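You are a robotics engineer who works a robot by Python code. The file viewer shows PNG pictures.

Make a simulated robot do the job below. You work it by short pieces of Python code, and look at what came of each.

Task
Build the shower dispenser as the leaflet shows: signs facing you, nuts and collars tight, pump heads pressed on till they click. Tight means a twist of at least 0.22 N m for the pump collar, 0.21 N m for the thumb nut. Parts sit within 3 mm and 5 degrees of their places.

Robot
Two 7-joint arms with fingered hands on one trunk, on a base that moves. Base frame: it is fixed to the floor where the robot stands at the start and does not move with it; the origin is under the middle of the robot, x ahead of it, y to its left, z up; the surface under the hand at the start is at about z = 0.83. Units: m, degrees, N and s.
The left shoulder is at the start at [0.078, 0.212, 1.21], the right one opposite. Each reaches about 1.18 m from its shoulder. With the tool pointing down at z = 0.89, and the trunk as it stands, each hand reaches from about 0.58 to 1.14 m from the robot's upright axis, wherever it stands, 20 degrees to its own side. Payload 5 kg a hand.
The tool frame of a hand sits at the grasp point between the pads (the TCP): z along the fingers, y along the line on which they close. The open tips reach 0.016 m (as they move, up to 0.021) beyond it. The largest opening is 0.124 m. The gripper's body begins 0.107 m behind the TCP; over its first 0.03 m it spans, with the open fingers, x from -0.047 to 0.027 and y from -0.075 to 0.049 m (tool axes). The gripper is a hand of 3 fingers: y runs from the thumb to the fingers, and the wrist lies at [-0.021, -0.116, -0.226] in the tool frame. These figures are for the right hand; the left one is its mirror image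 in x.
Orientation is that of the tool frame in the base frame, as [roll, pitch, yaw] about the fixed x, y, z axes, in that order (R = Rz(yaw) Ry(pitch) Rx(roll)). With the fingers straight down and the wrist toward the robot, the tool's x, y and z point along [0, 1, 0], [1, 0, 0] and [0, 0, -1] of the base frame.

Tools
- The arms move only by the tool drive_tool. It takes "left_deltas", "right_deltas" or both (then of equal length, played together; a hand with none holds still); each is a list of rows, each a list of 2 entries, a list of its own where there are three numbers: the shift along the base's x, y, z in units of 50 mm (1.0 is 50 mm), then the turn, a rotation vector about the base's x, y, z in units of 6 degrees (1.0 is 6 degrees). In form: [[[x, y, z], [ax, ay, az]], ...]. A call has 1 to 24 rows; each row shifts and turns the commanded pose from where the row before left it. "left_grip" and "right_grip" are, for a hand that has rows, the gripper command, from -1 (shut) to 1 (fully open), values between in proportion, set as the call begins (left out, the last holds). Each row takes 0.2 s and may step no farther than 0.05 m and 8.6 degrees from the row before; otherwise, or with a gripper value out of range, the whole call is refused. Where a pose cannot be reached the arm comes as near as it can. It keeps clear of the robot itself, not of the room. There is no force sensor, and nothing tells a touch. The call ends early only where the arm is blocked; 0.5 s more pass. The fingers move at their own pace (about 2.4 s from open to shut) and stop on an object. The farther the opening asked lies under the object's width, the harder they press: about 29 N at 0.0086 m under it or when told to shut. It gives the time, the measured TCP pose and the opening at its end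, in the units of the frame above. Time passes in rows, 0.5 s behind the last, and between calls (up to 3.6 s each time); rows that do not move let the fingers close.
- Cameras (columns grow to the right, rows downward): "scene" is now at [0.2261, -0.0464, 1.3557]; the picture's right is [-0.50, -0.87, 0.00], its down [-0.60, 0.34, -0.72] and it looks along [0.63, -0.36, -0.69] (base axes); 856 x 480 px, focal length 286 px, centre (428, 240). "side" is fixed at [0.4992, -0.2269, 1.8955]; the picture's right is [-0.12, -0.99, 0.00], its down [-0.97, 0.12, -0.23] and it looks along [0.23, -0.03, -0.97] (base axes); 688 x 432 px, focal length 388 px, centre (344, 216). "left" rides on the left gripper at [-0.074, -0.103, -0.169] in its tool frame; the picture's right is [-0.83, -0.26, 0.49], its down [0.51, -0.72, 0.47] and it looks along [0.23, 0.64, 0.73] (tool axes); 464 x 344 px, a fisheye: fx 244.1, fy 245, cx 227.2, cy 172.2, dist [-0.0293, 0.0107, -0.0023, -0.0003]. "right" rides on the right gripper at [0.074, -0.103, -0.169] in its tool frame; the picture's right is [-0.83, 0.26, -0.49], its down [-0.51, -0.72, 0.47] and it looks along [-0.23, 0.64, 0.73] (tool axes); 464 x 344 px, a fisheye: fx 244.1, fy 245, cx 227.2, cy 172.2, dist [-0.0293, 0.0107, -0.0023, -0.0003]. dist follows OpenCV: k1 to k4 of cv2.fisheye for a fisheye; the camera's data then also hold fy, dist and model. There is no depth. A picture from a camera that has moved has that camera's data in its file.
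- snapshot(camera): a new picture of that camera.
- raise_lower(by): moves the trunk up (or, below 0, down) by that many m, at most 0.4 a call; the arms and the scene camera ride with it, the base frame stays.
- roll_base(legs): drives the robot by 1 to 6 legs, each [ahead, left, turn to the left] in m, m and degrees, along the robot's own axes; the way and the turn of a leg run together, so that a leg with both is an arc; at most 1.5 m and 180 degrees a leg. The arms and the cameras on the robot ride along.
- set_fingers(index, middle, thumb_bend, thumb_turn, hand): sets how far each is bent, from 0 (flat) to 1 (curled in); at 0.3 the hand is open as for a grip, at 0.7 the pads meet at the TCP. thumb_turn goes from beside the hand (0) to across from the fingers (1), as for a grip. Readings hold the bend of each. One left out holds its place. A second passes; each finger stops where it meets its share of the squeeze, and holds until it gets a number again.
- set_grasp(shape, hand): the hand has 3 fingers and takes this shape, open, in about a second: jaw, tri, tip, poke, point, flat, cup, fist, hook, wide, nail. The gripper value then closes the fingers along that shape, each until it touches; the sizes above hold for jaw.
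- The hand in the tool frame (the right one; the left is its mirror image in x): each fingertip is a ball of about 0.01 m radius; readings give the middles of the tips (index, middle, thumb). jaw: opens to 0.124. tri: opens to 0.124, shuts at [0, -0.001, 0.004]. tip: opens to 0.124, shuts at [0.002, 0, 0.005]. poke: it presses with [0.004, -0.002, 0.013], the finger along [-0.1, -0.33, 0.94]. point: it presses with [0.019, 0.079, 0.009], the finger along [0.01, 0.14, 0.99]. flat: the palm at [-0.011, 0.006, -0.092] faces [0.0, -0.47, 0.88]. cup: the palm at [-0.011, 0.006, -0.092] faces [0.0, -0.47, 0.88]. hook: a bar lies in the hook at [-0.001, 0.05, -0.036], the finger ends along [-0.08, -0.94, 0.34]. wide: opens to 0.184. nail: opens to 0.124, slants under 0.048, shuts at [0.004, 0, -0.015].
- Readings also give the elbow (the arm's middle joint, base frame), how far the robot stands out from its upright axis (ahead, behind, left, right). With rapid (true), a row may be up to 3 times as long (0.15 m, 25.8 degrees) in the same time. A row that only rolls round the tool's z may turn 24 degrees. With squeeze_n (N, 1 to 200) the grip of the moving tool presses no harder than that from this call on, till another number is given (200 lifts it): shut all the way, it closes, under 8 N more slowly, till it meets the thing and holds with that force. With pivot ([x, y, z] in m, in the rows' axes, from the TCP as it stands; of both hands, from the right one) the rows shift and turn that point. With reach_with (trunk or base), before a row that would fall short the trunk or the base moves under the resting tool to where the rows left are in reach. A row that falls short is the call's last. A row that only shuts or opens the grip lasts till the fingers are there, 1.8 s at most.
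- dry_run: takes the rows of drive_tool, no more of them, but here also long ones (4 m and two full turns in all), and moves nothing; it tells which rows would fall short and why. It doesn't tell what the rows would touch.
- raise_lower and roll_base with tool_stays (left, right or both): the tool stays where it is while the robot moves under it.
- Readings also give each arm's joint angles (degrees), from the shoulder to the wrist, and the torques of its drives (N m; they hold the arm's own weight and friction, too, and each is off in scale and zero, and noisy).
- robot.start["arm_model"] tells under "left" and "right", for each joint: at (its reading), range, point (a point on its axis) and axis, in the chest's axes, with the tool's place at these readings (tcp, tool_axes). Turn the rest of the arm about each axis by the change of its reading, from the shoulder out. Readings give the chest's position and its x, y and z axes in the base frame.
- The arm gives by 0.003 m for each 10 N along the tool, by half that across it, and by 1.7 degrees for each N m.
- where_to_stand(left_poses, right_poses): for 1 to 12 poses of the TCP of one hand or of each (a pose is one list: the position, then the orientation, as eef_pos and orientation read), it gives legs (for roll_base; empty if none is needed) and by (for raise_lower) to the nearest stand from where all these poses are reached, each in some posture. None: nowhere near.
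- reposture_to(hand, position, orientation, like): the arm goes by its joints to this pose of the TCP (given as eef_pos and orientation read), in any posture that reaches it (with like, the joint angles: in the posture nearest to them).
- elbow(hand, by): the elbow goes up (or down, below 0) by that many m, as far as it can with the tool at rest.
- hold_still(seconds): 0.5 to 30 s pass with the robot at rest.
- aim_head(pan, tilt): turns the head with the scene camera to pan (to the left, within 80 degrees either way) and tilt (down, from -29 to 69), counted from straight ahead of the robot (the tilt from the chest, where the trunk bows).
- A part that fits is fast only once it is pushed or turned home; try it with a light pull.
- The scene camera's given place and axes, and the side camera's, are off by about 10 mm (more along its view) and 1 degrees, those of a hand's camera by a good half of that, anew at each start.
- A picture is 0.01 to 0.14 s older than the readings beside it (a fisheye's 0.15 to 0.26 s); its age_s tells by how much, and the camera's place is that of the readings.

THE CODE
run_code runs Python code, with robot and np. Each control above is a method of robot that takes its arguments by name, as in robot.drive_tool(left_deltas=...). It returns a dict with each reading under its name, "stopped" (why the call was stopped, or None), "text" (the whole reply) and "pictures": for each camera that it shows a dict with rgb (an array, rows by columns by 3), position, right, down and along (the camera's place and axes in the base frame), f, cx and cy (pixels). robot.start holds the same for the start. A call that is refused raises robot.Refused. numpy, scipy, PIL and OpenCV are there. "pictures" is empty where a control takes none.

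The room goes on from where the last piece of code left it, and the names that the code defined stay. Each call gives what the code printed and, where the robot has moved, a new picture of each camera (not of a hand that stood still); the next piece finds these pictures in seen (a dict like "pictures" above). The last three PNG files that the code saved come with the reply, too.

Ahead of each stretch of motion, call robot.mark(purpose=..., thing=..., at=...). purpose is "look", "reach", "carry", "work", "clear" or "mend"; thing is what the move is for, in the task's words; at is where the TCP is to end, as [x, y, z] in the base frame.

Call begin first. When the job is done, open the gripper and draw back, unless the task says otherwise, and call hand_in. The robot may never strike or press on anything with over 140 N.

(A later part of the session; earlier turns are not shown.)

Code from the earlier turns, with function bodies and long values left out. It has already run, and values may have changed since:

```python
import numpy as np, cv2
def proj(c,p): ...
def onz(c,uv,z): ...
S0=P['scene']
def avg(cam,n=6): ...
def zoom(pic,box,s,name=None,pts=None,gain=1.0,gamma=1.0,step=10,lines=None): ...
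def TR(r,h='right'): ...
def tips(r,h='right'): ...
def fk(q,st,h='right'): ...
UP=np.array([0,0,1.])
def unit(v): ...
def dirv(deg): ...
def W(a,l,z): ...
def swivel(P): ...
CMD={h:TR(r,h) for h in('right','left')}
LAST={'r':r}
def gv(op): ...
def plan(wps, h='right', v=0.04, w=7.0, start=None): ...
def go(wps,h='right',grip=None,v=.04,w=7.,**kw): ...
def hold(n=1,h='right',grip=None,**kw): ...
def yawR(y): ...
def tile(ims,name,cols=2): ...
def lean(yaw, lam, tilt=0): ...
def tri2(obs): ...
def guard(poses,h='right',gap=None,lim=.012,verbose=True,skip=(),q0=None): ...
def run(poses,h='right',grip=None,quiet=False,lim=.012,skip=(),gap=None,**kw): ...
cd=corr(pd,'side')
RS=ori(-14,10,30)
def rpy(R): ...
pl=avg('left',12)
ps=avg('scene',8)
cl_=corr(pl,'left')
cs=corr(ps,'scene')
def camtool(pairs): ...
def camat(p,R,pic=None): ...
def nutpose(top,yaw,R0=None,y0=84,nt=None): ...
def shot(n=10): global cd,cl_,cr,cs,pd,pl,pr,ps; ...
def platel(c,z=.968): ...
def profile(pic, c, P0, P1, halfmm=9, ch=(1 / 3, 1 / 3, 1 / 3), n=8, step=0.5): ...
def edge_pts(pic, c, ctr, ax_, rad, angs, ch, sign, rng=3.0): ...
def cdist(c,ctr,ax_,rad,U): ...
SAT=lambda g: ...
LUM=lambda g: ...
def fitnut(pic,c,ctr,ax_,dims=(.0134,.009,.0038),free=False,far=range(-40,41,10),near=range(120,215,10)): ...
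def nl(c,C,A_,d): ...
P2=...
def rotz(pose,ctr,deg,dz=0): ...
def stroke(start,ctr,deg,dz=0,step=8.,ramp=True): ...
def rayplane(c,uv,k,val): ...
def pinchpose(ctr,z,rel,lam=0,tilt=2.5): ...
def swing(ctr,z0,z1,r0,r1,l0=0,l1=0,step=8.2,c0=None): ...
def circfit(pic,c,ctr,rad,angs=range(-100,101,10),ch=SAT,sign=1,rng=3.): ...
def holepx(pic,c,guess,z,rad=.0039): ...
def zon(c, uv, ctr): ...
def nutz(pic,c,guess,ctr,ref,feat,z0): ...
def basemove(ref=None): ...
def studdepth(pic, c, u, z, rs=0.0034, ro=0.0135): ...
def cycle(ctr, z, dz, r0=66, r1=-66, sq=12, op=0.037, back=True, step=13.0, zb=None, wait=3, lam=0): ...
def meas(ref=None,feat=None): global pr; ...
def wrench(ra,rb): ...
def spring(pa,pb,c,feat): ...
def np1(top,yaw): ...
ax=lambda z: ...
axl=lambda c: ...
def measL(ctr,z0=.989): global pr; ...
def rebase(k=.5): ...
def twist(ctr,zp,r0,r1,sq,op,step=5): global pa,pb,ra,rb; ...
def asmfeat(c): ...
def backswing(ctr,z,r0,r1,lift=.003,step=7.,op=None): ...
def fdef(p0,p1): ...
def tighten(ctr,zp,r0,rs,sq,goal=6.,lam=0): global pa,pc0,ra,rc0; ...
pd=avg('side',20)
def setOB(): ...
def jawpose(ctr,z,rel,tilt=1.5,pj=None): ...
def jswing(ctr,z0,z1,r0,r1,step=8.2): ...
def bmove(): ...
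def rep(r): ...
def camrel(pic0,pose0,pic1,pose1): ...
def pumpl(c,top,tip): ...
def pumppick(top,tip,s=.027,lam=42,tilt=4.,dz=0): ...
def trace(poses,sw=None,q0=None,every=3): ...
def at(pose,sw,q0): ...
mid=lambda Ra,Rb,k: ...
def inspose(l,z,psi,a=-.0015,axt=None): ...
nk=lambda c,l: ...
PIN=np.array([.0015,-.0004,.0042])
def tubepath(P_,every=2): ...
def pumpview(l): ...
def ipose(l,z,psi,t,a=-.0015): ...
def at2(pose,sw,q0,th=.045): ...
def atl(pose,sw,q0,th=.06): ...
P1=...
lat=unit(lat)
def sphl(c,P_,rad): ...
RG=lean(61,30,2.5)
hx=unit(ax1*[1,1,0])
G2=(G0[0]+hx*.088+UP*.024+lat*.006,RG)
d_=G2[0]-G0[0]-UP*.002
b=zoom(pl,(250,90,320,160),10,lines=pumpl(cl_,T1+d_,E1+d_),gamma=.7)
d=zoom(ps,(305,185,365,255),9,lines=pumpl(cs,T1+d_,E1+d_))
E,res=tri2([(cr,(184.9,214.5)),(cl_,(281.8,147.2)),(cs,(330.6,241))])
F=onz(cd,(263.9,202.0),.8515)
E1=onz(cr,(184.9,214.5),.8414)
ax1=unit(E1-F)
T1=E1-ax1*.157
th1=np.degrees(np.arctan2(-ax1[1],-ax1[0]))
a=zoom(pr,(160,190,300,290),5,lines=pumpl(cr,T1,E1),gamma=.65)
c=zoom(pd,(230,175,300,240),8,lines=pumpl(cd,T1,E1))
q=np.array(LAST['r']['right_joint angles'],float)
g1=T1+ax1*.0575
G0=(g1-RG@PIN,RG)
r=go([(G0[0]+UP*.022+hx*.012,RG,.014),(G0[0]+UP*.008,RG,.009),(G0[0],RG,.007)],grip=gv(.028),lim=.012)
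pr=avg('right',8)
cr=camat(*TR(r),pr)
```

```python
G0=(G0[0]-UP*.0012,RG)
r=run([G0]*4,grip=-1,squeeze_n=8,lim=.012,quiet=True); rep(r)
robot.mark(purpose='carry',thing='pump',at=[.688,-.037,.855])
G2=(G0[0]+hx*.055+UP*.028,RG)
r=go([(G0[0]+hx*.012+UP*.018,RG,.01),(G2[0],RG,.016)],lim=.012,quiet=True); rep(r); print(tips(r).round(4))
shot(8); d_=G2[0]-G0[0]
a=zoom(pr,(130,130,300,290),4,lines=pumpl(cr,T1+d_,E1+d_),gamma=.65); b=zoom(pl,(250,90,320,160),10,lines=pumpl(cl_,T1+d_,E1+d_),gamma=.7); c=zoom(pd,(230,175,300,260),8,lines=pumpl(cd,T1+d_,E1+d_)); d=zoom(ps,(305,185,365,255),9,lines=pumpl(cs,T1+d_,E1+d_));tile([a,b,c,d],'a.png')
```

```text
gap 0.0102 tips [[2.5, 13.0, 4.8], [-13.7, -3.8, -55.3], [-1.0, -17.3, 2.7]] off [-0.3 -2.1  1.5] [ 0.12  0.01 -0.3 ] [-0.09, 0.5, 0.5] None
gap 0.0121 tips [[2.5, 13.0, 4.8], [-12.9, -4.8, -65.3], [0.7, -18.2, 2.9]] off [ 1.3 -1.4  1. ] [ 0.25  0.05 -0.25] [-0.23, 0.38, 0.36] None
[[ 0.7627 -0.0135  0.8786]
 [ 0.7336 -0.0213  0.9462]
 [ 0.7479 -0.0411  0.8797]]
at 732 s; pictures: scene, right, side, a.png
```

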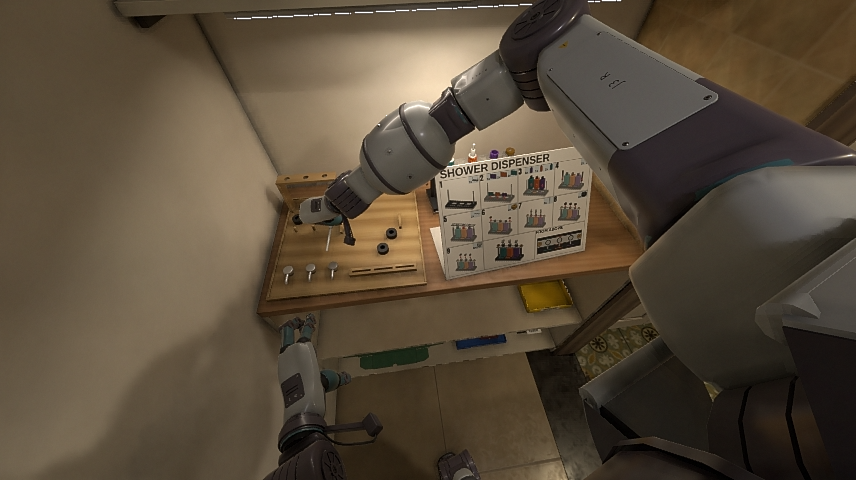

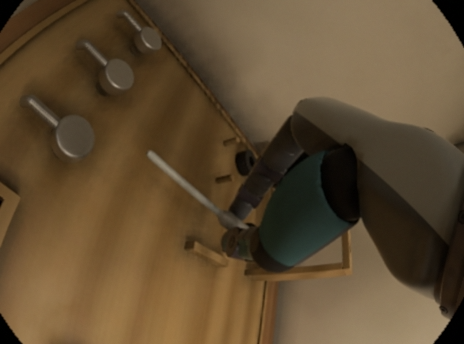

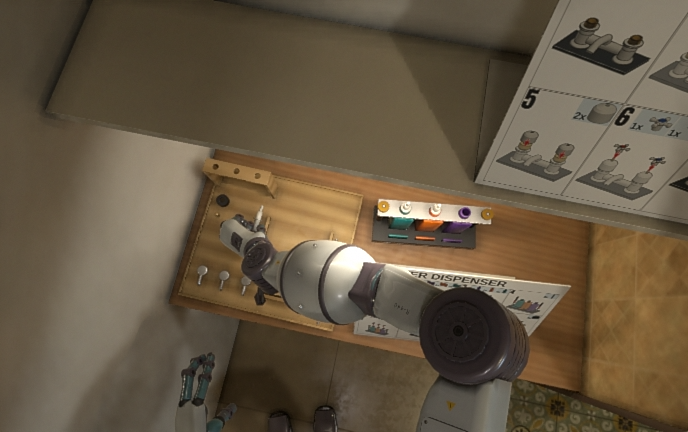

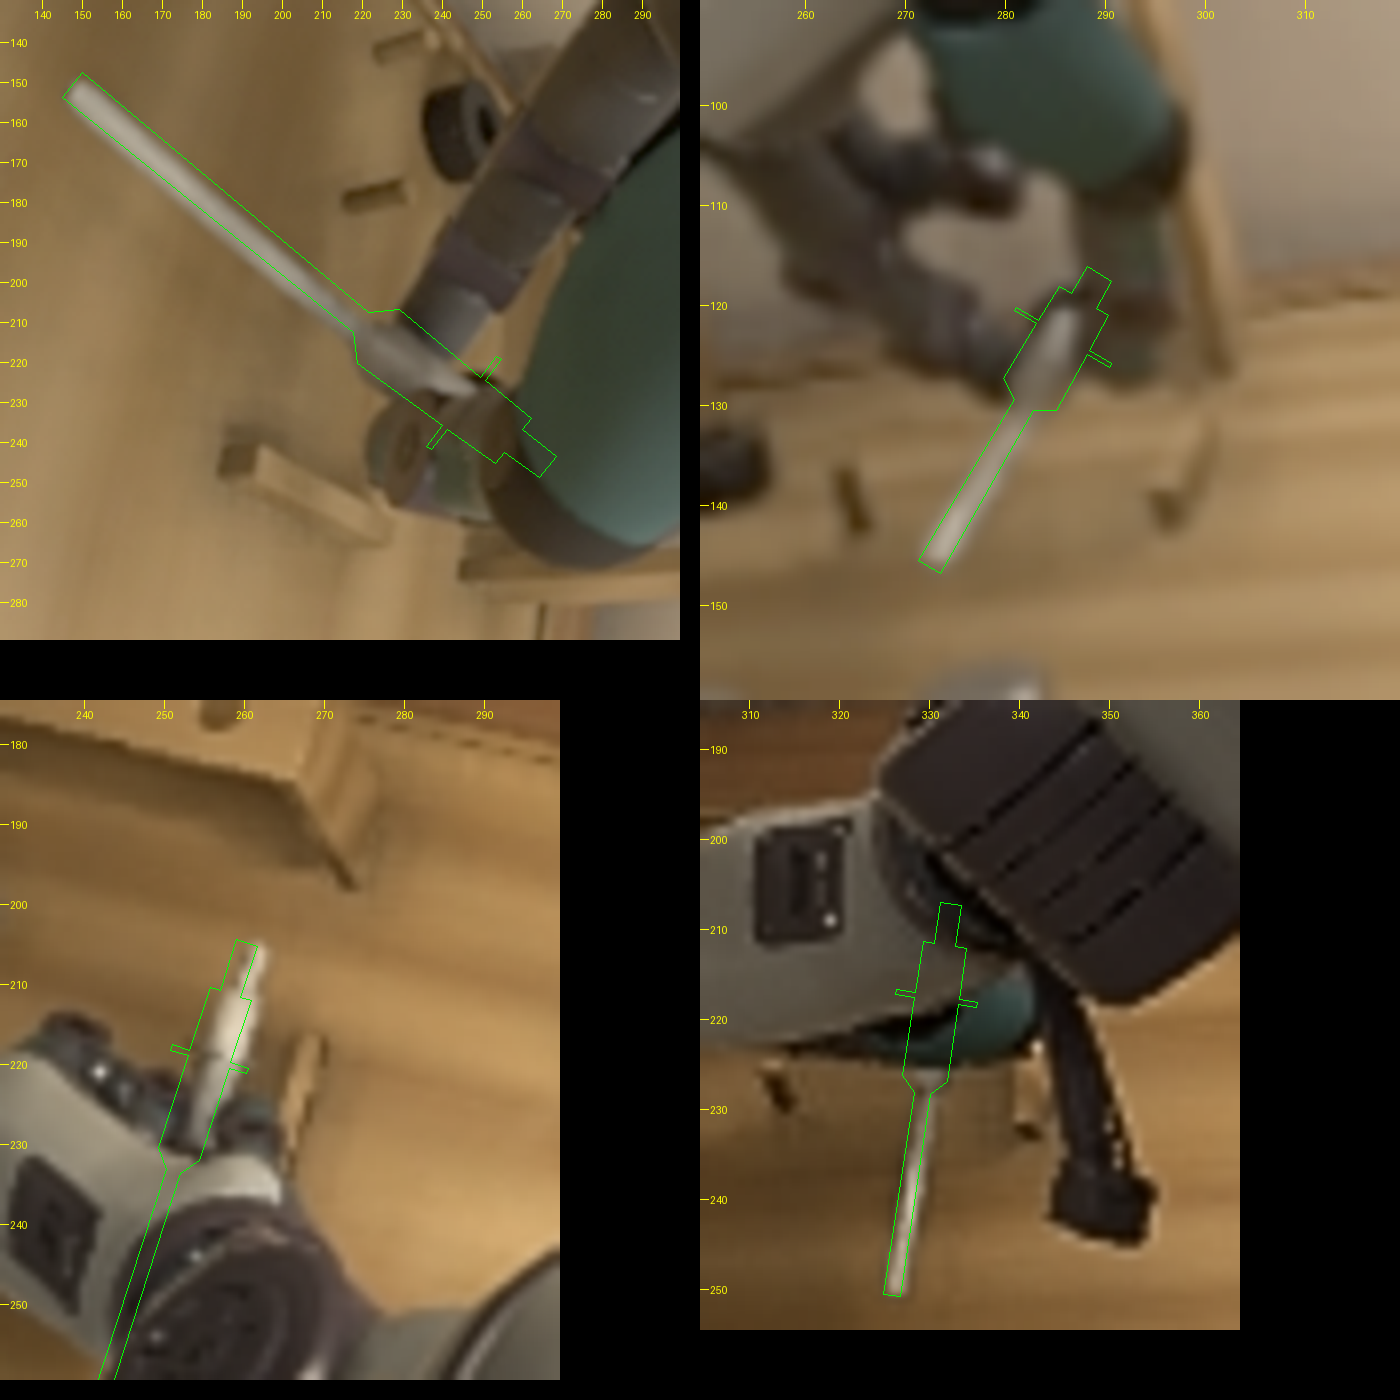

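```python
p0,R0=CMD['right']; gS=np.array([.688,-.037,.8505]); dth=-91.
RS=rotz(dth)@R0 if np.shape(rotz(dth))==(3,3) else None
S0=(gS-RS@PIN,RS)
Rm_=rotz(dth*.45)@R0
P1=plan([(np.array([.712,-.03,.882])-Rm_@PIN,Rm_,.03,7.5),(S0[0]+UP*.026,RS,.03,7.5),(S0[0],RS,.009)])
q=trace(P1,every=3); guard(P1)
thS=-23.5+dth; axS=unit(-dirv(thS)*np.cos(np.radians(4.9))-UP*np.sin(np.radians(4.9))); TS=gS-axS*.0575; TS[2]=.8547; ES=TS+axS*.157; print(TS,ES)
RP=lean(thS+90-5,-38,0); gp=TS+axS*.027; K0=(gp-RP@PIN,RP)
P2=plan([(S0[0]+UP*.024+(K0[0]-S0[0])*.15,mid(RS,RP,.2),.012,7.5),(K0[0]+UP*.024,RP,.02,7.5),(K0[0],RP,.009)],start=S0)
q2=trace(P2,q0=q,every=3); guard(P2,q0=q)
```

```text
Traceback (most recent call last):
  File "code274", line 2, in <module>
    RS=rotz(dth)@R0 if np.shape(rotz(dth))==(3,3) else None
                                ~~~~^^^^^
TypeError: rotz() missing 2 required positional arguments: 'ctr' and 'deg'
at 732 s; pictures: none, as the robot has not moved
```

```python
RS=yawR(dth)@R0; S0=(gS-RS@PIN,RS); Rm_=yawR(dth*.45)@R0
P1=plan([(np.array([.712,-.03,.882])-Rm_@PIN,Rm_,.03,7.5),(S0[0]+UP*.026,RS,.03,7.5),(S0[0],RS,.009)])
q=trace(P1,every=3); guard(P1)
thS=-23.5+dth; axS=unit(-dirv(thS)*np.cos(np.radians(4.9))-UP*np.sin(np.radians(4.9))); TS=gS-axS*.0575; TS[2]=.8547; ES=TS+axS*.157; print(TS,ES)
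RP=lean(thS+90-5,-38,0); gp=TS+axS*.027; K0=(gp-RP@PIN,RP)
P2=plan([(S0[0]+UP*.024+(K0[0]-S0[0])*.15,mid(RS,RP,.2),.012,7.5),(K0[0]+UP*.024,RP,.02,7.5),(K0[0],RP,.009)],start=S0)
q2=trace(P2,q0=q,every=3); guard(P2,q0=q)
```

```text
0 [ 0.752 -0.024  0.883] [  99   26 -128   95   18  -34   56] e0 sw119 {}
3 [ 0.73  -0.027  0.885] [  97   23 -124   98   23  -56   66] e0 sw114 {}
6 [ 0.71  -0.03   0.886] [  94   19 -120   96   31  -75   76] e0 sw110 {}
9 [ 0.7   -0.033  0.884] [  91   14 -116   89   40  -90   86] e0 sw106 {}
12 [ 0.69  -0.036  0.88 ] [  87   11 -111   80   48 -101   95] e0 sw101 {'left': 0.022}
15 [ 0.689 -0.036  0.858] [  85   10 -111   77   48 -101   97] e0 sw101 {'left': 0.018}
16 [ 0.689 -0.036  0.855] [  85   10 -111   77   48 -101   97] e0 sw101 {'left': 0.018}
guard n 17 q [85, 10, -111, 77, 48, -101, 97] err 0.0 {'left': (0.018, 13)}
[ 0.6642 -0.0891  0.8547] [0.7291 0.0532 0.8413]
0 [ 0.688 -0.037  0.859] [  86   11 -110   79   48 -100   98] e0 sw100 {'left': 0.024}
3 [ 0.685 -0.045  0.879] [  86   22 -107   94   41  -90  110] e0 sw97 {}
6 [ 0.68  -0.056  0.879] [  82   34 -104  105   28  -75  122] e0 sw95 {}
9 [ 0.675 -0.066  0.878] [  74   43 -101  109   10  -59  138] e0 sw93 {}
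12 [ 0.674 -0.068  0.858] [  71   44 -100  107    4  -55  142] e0 sw93 {'leaf': 0.045}
13 [ 0.674 -0.068  0.855] [  71   44 -100  107    4  -55  142] e0 sw93 {'leaf': 0.043}
guard n 14 q [71, 44, -100, 107, 4, -55, 142] err 0.0 {'leaf': (0.043, 13), 'left': (0.024, 0)}
at 732 s; pictures: none, as the robot has not moved
```

```python
gS=np.array([.684,-.047,.8505]); S0=(gS-RS@PIN,RS)
P1=plan([(np.array([.712,-.035,.882])-Rm_@PIN,Rm_,.03,7.5),(S0[0]+UP*.026,RS,.03,7.5),(S0[0],RS,.009)])
r=run(P1,lim=.02); rep(r)
r=hold(1,grip=gv(.032),quiet=True); shot(8)
TS=gS-axS*.0575; TS[2]=.8547; ES=TS+axS*.157
a=zoom(pr,(130,130,300,290),4,lines=pumpl(cr,TS,ES),gamma=.65); b=zoom(pl,(240,110,330,170),8,lines=pumpl(cl_,TS,ES),gamma=.7); c=zoom(pd,(220,210,310,280),8,lines=pumpl(cd,TS,ES)); d=zoom(ps,(300,215,380,265),9,lines=pumpl(cs,TS,ES));tile([a,b,c,d],'a.png')
```

```text
guard n 17 q [85, 11, -111, 79, 48, -101, 97] err 0.0 {'left': (0.029, 16)}
stopped: None | t 736.1 | pos [0.6852, -0.0466, 0.8557] [177.1, 30.0, 58.3] gap 0.0081 bend [0.66, 0.98, 0.66, 1.0]
  q [84.6, 11.4, -109.5, 78.9, 46.7, -102.1, 96.5] elbow [0.4733, -0.272, 1.2407] chest [-0.0096, -0.0015, 1.3748] pitch 8.9
  clear {'left': 0.031, 'top': 0.054} sw 99
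  off cmd mm [ 0.6 -0.2  0.8] deg [-0.03  0.01 -0.25]
gap 0.0081 tips [[3.0, 12.7, 6.2], [-12.1, -3.4, -66.9], [0.5, -17.2, 3.0]] off [ 0.6 -0.2  0.8] [-0.03  0.01 -0.25] [-0.48, -0.01, 0.48] None
at 738 s; pictures: scene, right, side, a.png
```

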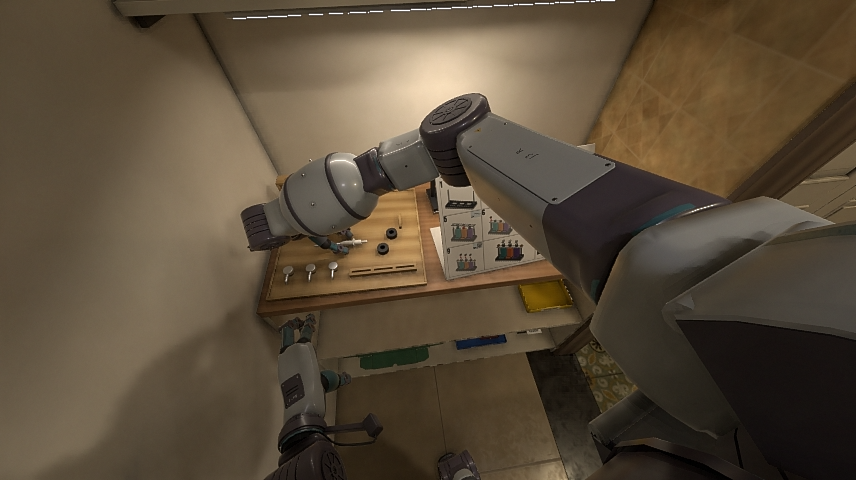

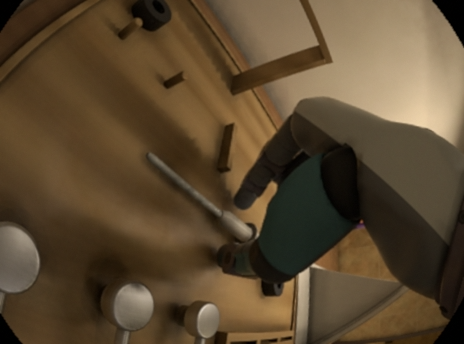

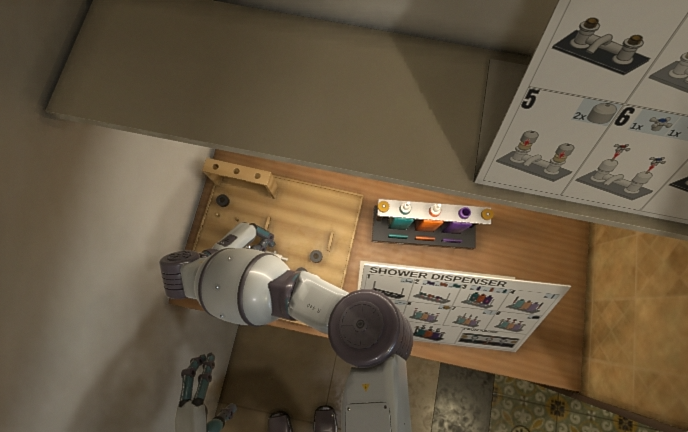

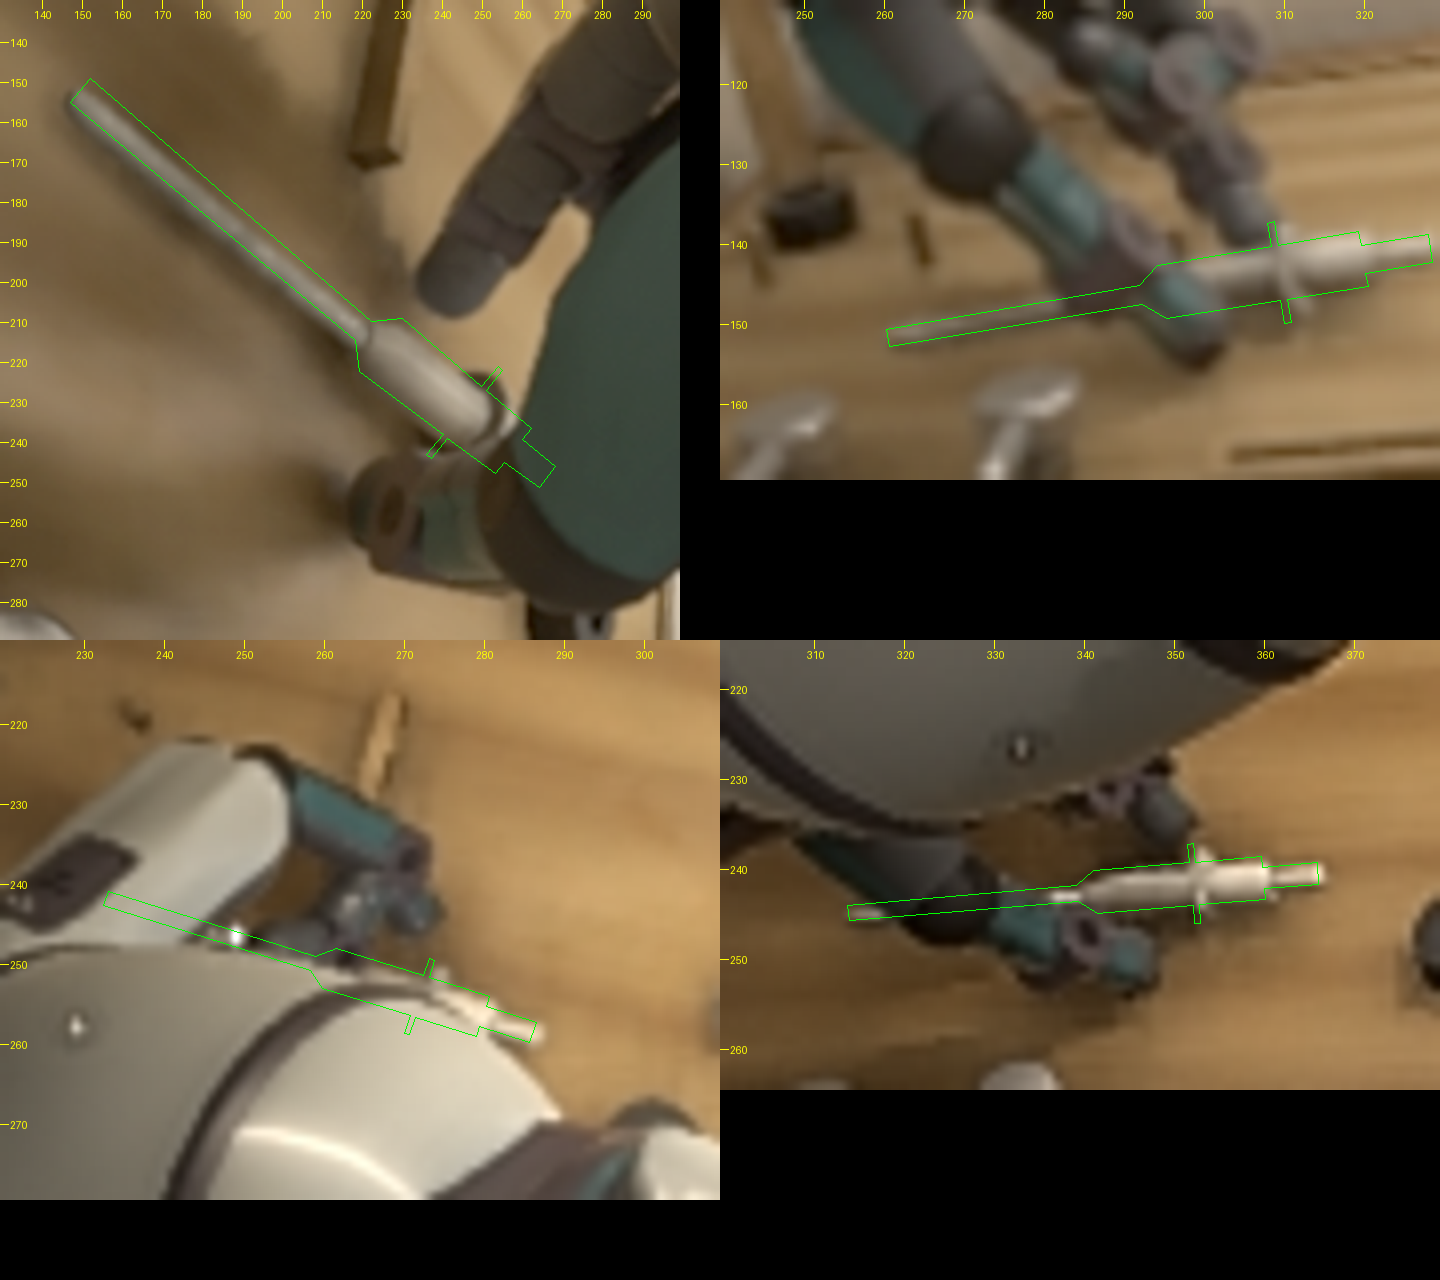

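```python
gp=TS+axS*.025; gp[2]=.8513; K0=(gp-RP@PIN,RP)
robot.mark(purpose='reach',thing='pump',at=K0[0].tolist())
P2=plan([(S0[0]+UP*.025+(K0[0]-S0[0])*.15,mid(RS,RP,.2),.012,7.5),(K0[0]+UP*.025,RP,.02,7.5),(K0[0],RP,.009)])
r=run(P2,lim=.02); rep(r); print(tips(r).round(4),gp); shot(8)
a=zoom(pr,(150,150,300,290),5,lines=pumpl(cr,TS,ES),pts=[proj(cr,t) for t in tips(r)[[0,2]]],gamma=.65); b=zoom(pl,(255,110,345,170),8,lines=pumpl(cl_,TS,ES),gamma=.7); tile([a,b],'a.png')
```

```text
guard n 14 q [69, 46, -99, 108, 4, -54, 141] err 0.0 {'left': (0.034, 0)}
stopped: None | t 741.0 | pos [0.6682, -0.0822, 0.8554] [-179.3, -38.0, 60.1] gap 0.0316 bend [0.58, 0.93, 0.6, 1.0]
  q [69.6, 45.9, -98.8, 108.1, 4.0, -53.8, 140.7] elbow [0.322, -0.5273, 1.1918] chest [-0.0096, -0.0017, 1.3751] pitch 8.8
  clear {'leaf': 0.046, 'top': 0.052} sw 93
  off cmd mm [-0.9 -2.3  1.7] deg [0.27 0.48 0.03]
gap 0.0316 tips [[0.4, 25.1, 4.5], [-12.0, -3.7, -56.7], [0.2, -26.7, 4.1]] off [-0.9 -2.3  1.7] [0.27 0.48 0.03] [-0.79, 0.45, 0.12] None
[[ 0.6915 -0.0918  0.8519]
 [ 0.6435 -0.1192  0.8927]
 [ 0.6462 -0.0667  0.8525]] [ 0.6706 -0.0765  0.8513]
at 741 s; pictures: scene, right, side, a.png
```

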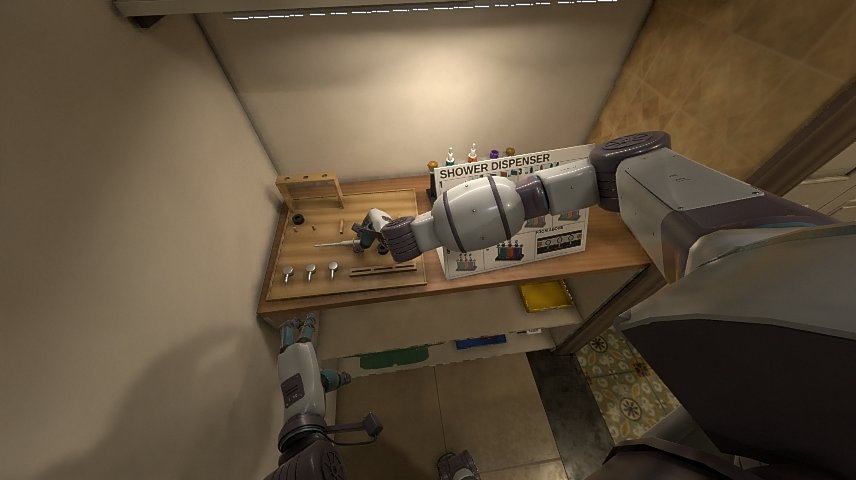

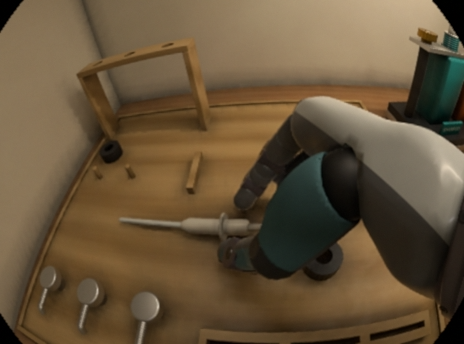

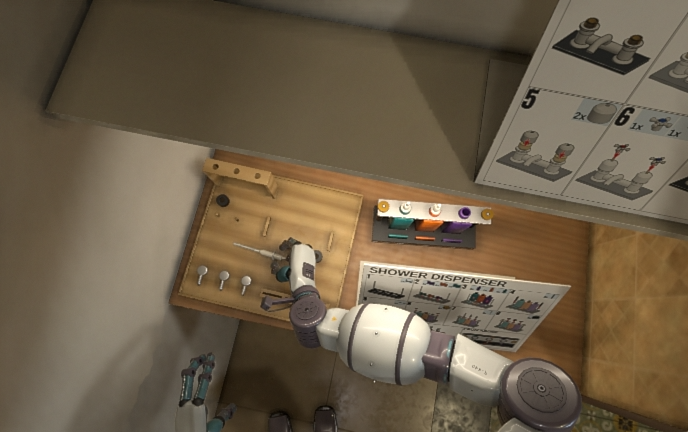

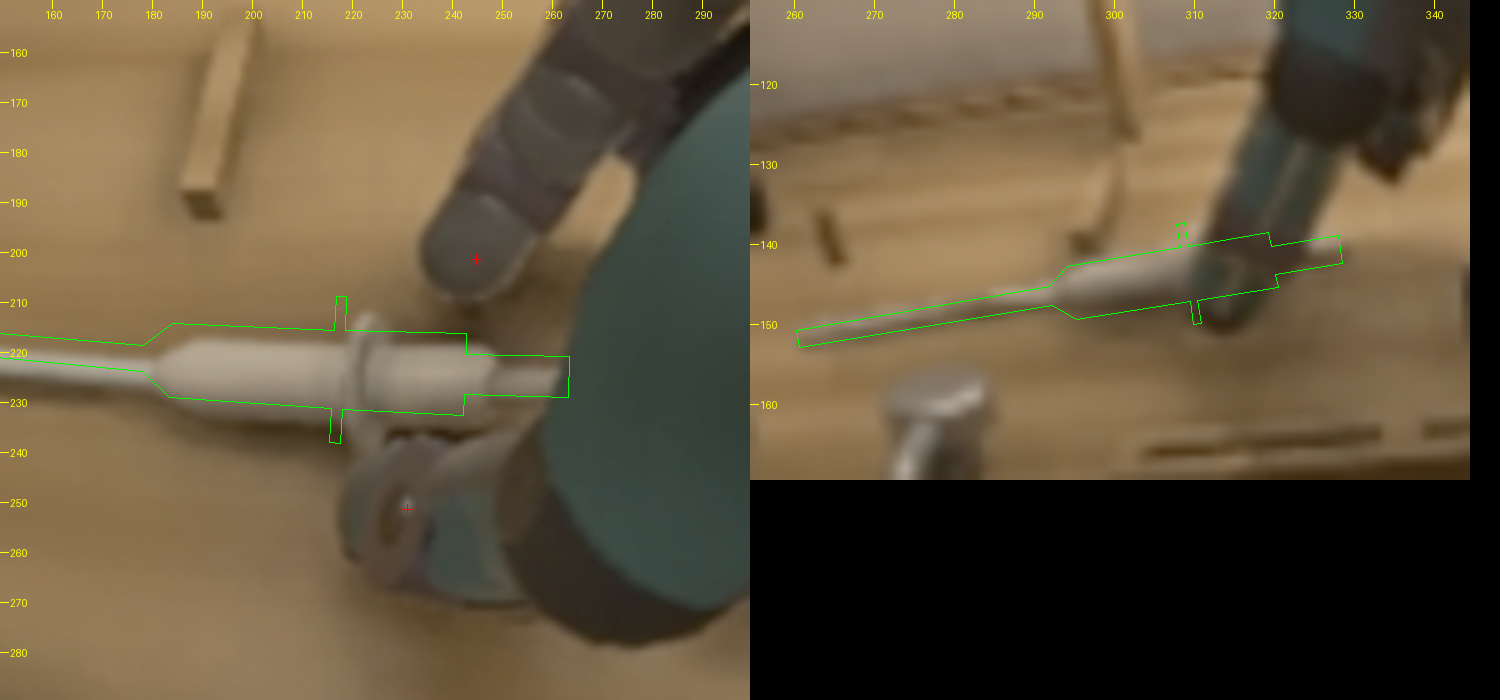

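```python
K0=(K0[0]-UP*.0005,RP)
r=run([K0]*4,grip=-1,squeeze_n=8,quiet=True); rep(r); print(tips(r).round(4))
robot.mark(purpose='carry',thing='pump',at=W(-.0015,-.072,1.009).tolist())
r=go([(K0[0]+UP*.05,RP,.015)],quiet=True); rep(r); shot(8)
Tn,En=TS+UP*.05,ES+UP*.05
a=zoom(pr,(100,170,300,280),4,lines=pumpl(cr,Tn,En),gamma=.7); b=zoom(pl,(245,90,335,140),8,lines=pumpl(cl_,Tn,En),gain=1.2); c=zoom(pd,(220,225,300,275),9,lines=pumpl(cd,Tn,En)); d=zoom(ps,(295,205,375,255),9,lines=pumpl(cs,Tn,En)); tile([a,b,c,d],'a.png')
```

```text
gap 0.0054 tips [[3.1, 13.4, 6.3], [-12.1, -4.1, -67.4], [2.0, -16.6, 4.7]] off [ 0.3 -1.5  1.6] [ 0.15  0.46 -0.03] [-0.7, 0.36, 0.08] None
[[ 0.6841 -0.0825  0.8516]
 [ 0.641  -0.1239  0.9006]
 [ 0.6571 -0.0693  0.8525]]
gap 0.007 tips [[3.2, 14.2, 5.6], [-12.1, -4.1, -67.4], [0.3, -16.6, 4.2]] off [-1.8 -0.7  1.6] [0.19 0.34 0.01] [-0.93, 0.68, 0.25] None
at 745 s; pictures: scene, right, side, a.png
```

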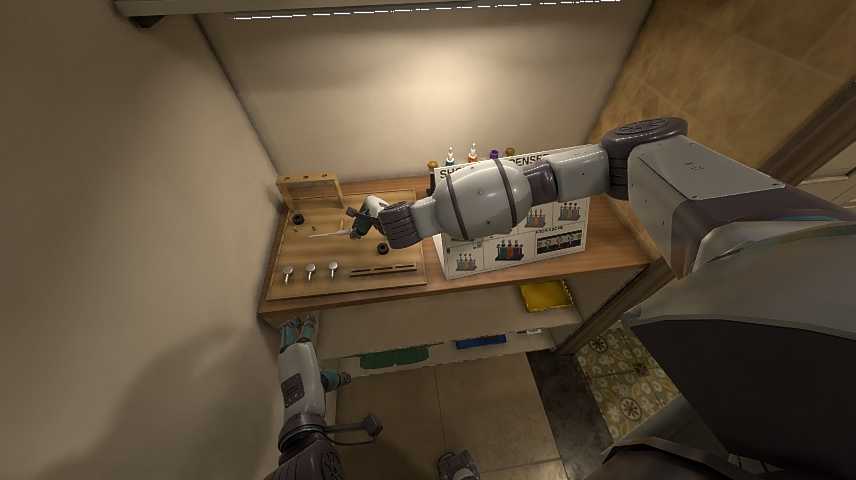

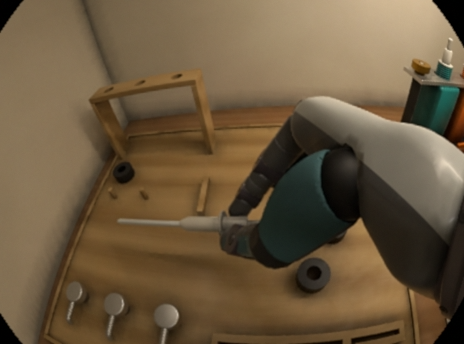

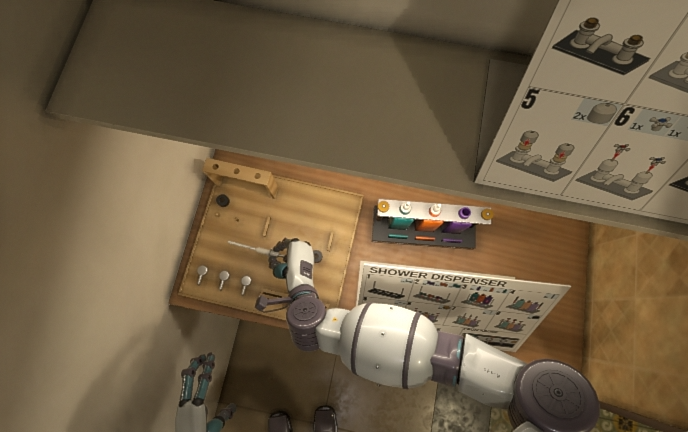

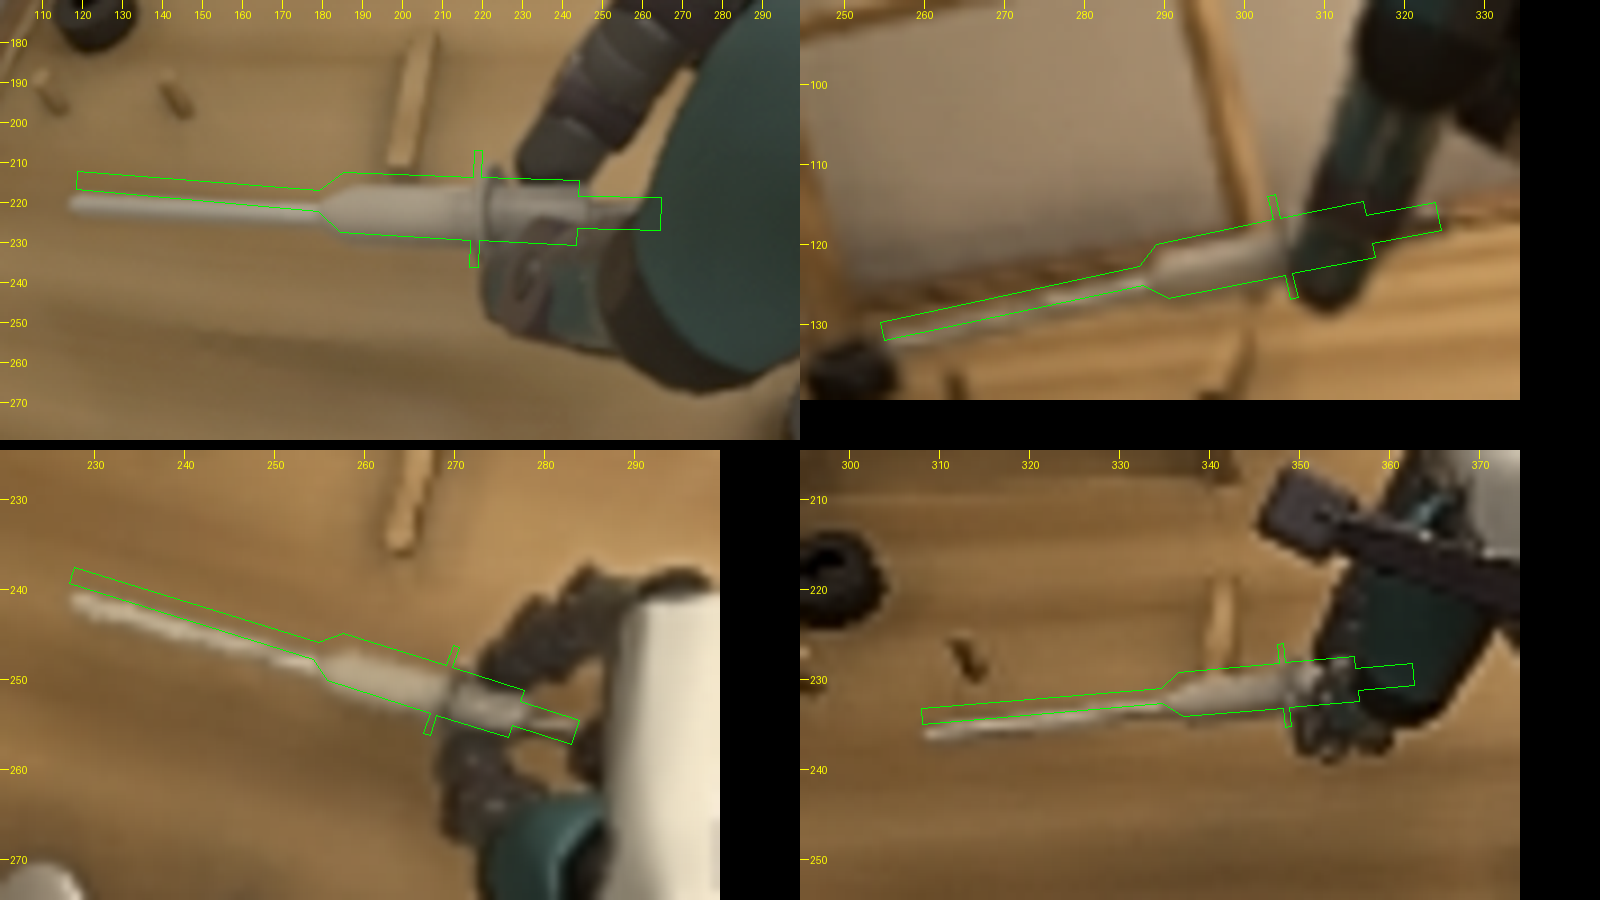

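```python
E,res=tri2([(cr,(116.9,220.2)),(cs,(308.3,236.1)),(cd,(227.5,241.0))]); print(E,res,En)
p,R=TR(LAST['r']); PIN=np.array([.0018,-.0012,.005]); v=R.T@(E-p)-PIN; LT=np.linalg.norm(v); AXT=unit(v); print(AXT,LT)
zE=.997+LT; p0,R0=CMD['right']
for psi in (-25,-20,-15):
    print(psi,at2(ipose(-.072,zE,psi,-4),96,[95,58,-103,101,45,-64,82.],.05),at2(ipose(-.072,1.006,psi,0),98,[95,58,-103,101,45,-64,82.],.05))
ins=ipose(-.072,zE,-20,-4)
P1=plan([(np.array([.68,-.12,1.0]),mid(R0,ins[1],.25),.035,7.5),(W(-.045,.22,1.115),mid(R0,ins[1],.8),.04,7.5),(W(-.042,.11,1.135),ins[1],.04,7.5),(W(-.04,-.03,1.135),ins[1],.04),(ins[0],ins[1],.02)])
tubepath(P1,2); trace(P1,every=4); guard(P1)
```

```text
[0.7177 0.0444 0.8918] [array([ 0.4, -0.1]), array([-0.2, -0.1]), array([-0.4,  0.2])] [0.7251 0.0432 0.8913]
[ 0.7306 -0.1257  0.6711] 0.13053100479186208
-25 [  96   57  -98   98   25 -103   50] e0 {'shelf': 0.039} [ 86  56 -97  94  22 -95  57] e0 {'leaf': 0.031, 'orangeN': 0.046, 'pumpT': 0.045, 'pumpO': 0.014}
-20 [ 96  59 -98 101  23 -99  47] e0 {'shelf': 0.043} [ 85  58 -97  97  20 -92  55] e0 {'leaf': 0.022, 'orangeN': 0.05, 'pumpT': 0.048, 'pumpO': 0.018}
-15 [ 96  61 -98 104  22 -95  45] e0 {'shelf': 0.048} [ 84  61 -96  99  18 -88  53] e0 {'leaf': 0.015, 'pumpO': 0.017}
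0 tcp [-0.124  0.379  0.914] tube [-0.1    0.511  0.895] {}
2 tcp [-0.113  0.356  0.975] tube [-0.09   0.48   0.924] {}
4 tcp [-0.096  0.323  1.021] tube [-0.077  0.43   0.94 ] {}
6 tcp [-0.077  0.285  1.056] tube [-0.063  0.368  0.949] {}
8 tcp [-0.058  0.247  1.091] tube [-0.049  0.3    0.966] {}
10 tcp [-0.045  0.196  1.119] tube [-0.04   0.217  0.985] {}
12 tcp [-0.042  0.119  1.133] tube [-0.042  0.112  0.997] {}
14 tcp [-0.041  0.039  1.135] tube [-0.042  0.028  1.   ] {}
16 tcp [-0.034 -0.03   1.135] tube [-0.035 -0.042  1.   ] {'purpleN': 0.037}
18 tcp [-0.006 -0.056  1.132] tube [-0.007 -0.067  0.997] {'purple': 0.034, 'purpleN': 0.006}
19 tcp [-0.001 -0.06   1.132] tube [-0.002 -0.072  0.997] {'purple': 0.033, 'purpleN': 0.004}
0 [ 0.67  -0.085  0.914] [ 75  47 -98 113  11 -59 135] e0 sw92 {}
4 [ 0.687 -0.145  1.021] [  94   44 -101  114   38  -81  109] e0 sw96 {}
8 [ 0.708 -0.228  1.091] [ 104   39 -107  106   46  -98   87] e0 sw102 {}
12 [ 0.698 -0.357  1.133] [ 111   41 -118  104   42 -107   68] e0 sw110 {}
16 [ 0.676 -0.504  1.135] [ 116   55 -124  107   34  -99   61] e0 sw111 {}
19 [ 0.704 -0.54   1.132] [ 115   55 -125  101   34  -93   58] e0 sw111 {'shelf': 0.043}
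guard n 20 q [115, 55, -125, 101, 34, -93, 58] err 0.0 {'shelf': (0.043, 19)}
at 745 s; pictures: none, as the robot has not moved
```

```python
ins=ipose(-.072,zE,-22,0)
P1=plan([(np.array([.68,-.12,1.0]),mid(R0,ins[1],.25),.035,7.5),(W(-.045,.22,1.115),mid(R0,ins[1],.8),.04,7.5),(W(-.042,.11,1.135),ins[1],.04,7.5),(W(-.04,-.04,1.135),ins[1],.04),(ins[0],ins[1],.02)])
r=run(P1,lim=.02); pumpview(-.072)
```

```text
guard n 20 q [115, 57, -122, 100, 36, -92, 58] err 0.0 {'shelf': (0.028, 19)}
stopped: None | t 749.0 | pos [0.7026, -0.5499, 1.1336] [169.5, 46.8, 60.1] gap 0.0062 bend [0.66, 0.98, 0.68, 1.0]
  q [115.4, 57.3, -122.5, 100.5, 35.9, -92.1, 58.4] elbow [0.2927, -0.5996, 1.4287] chest [-0.0084, -0.0014, 1.375] pitch 9.1
  clear {'leaf': 0.099, 'shelf': 0.026, 'back': 0.066} sw 109
  off cmd mm [ 1.  -0.6  1.2] deg [ 0.16 -0.   -0.19]
top [-0.0004 -0.0724  1.1552] tip [-0.0005 -0.072   0.9982]
at 749 s; pictures: scene, right, side, a.png
```

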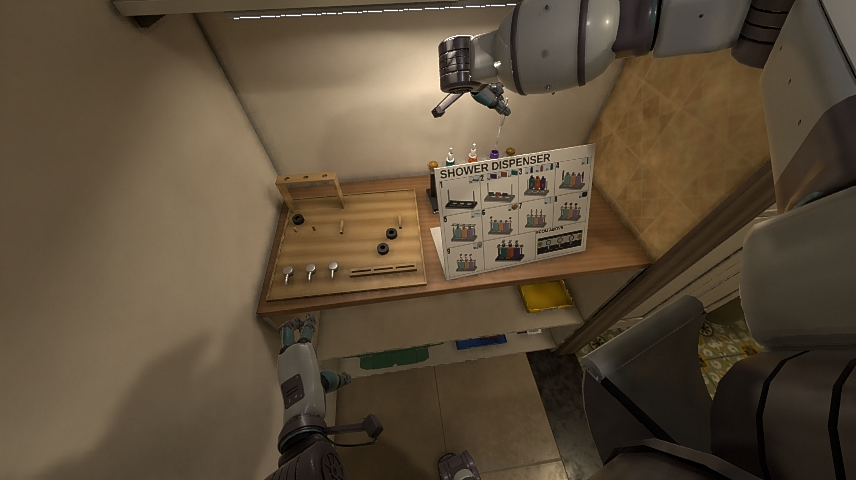

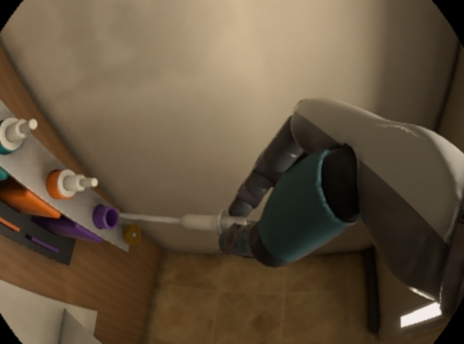

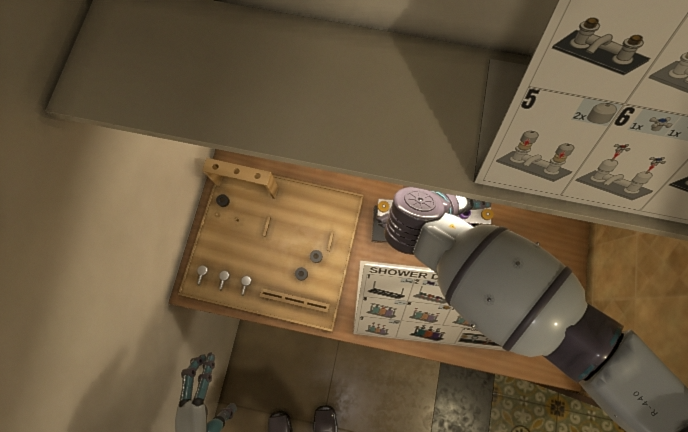

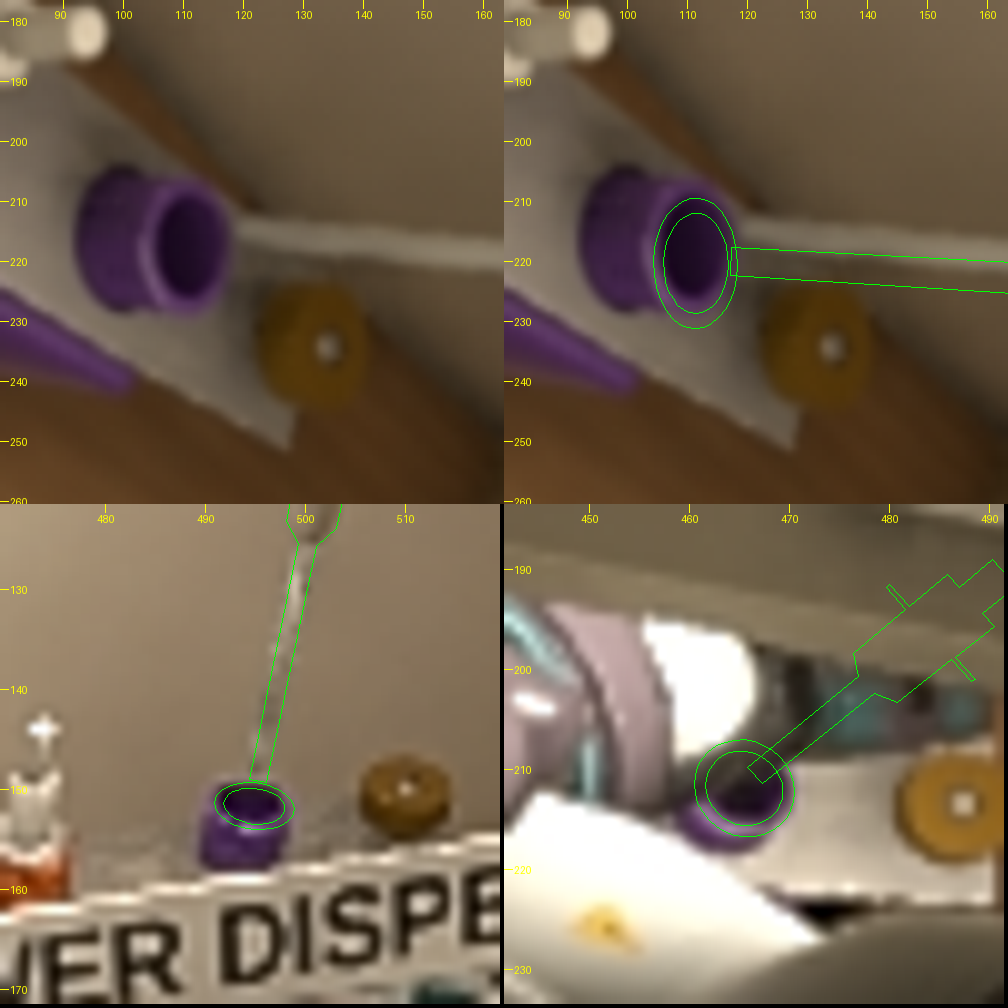

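```python
s=ipose(-.072,1.049,-22,0,a=-.0022)
r=go([(ipose(-.072,1.11,-22,0,a=-.0028)[0],s[1],.012),(s[0],s[1],.02)],lim=.015); pumpview(-.072)
```

```text
guard n 6 q [109, 55, -124, 98, 33, -89, 65] err 0.0 {'shelf': (0.033, 0)}
stopped: None | t 750.8 | pos [0.7011, -0.5493, 1.0549] [169.4, 46.7, 60.0] gap 0.0062 bend [0.66, 0.98, 0.68, 1.0]
  q [108.5, 55.2, -124.3, 97.8, 33.0, -89.0, 64.6] elbow [0.3049, -0.5852, 1.4025] chest [-0.0088, -0.0002, 1.375] pitch 8.6
  clear {'leaf': 0.055, 'shelf': 0.07, 'back': 0.067} sw 113
  off cmd mm [ 0.2 -0.1  1.1] deg [ 0.21 -0.11 -0.21]
top [-0.0021 -0.0722  1.0765] tip [-0.0019 -0.0716  0.9195]
at 751 s; pictures: scene, right, side, a.png
```

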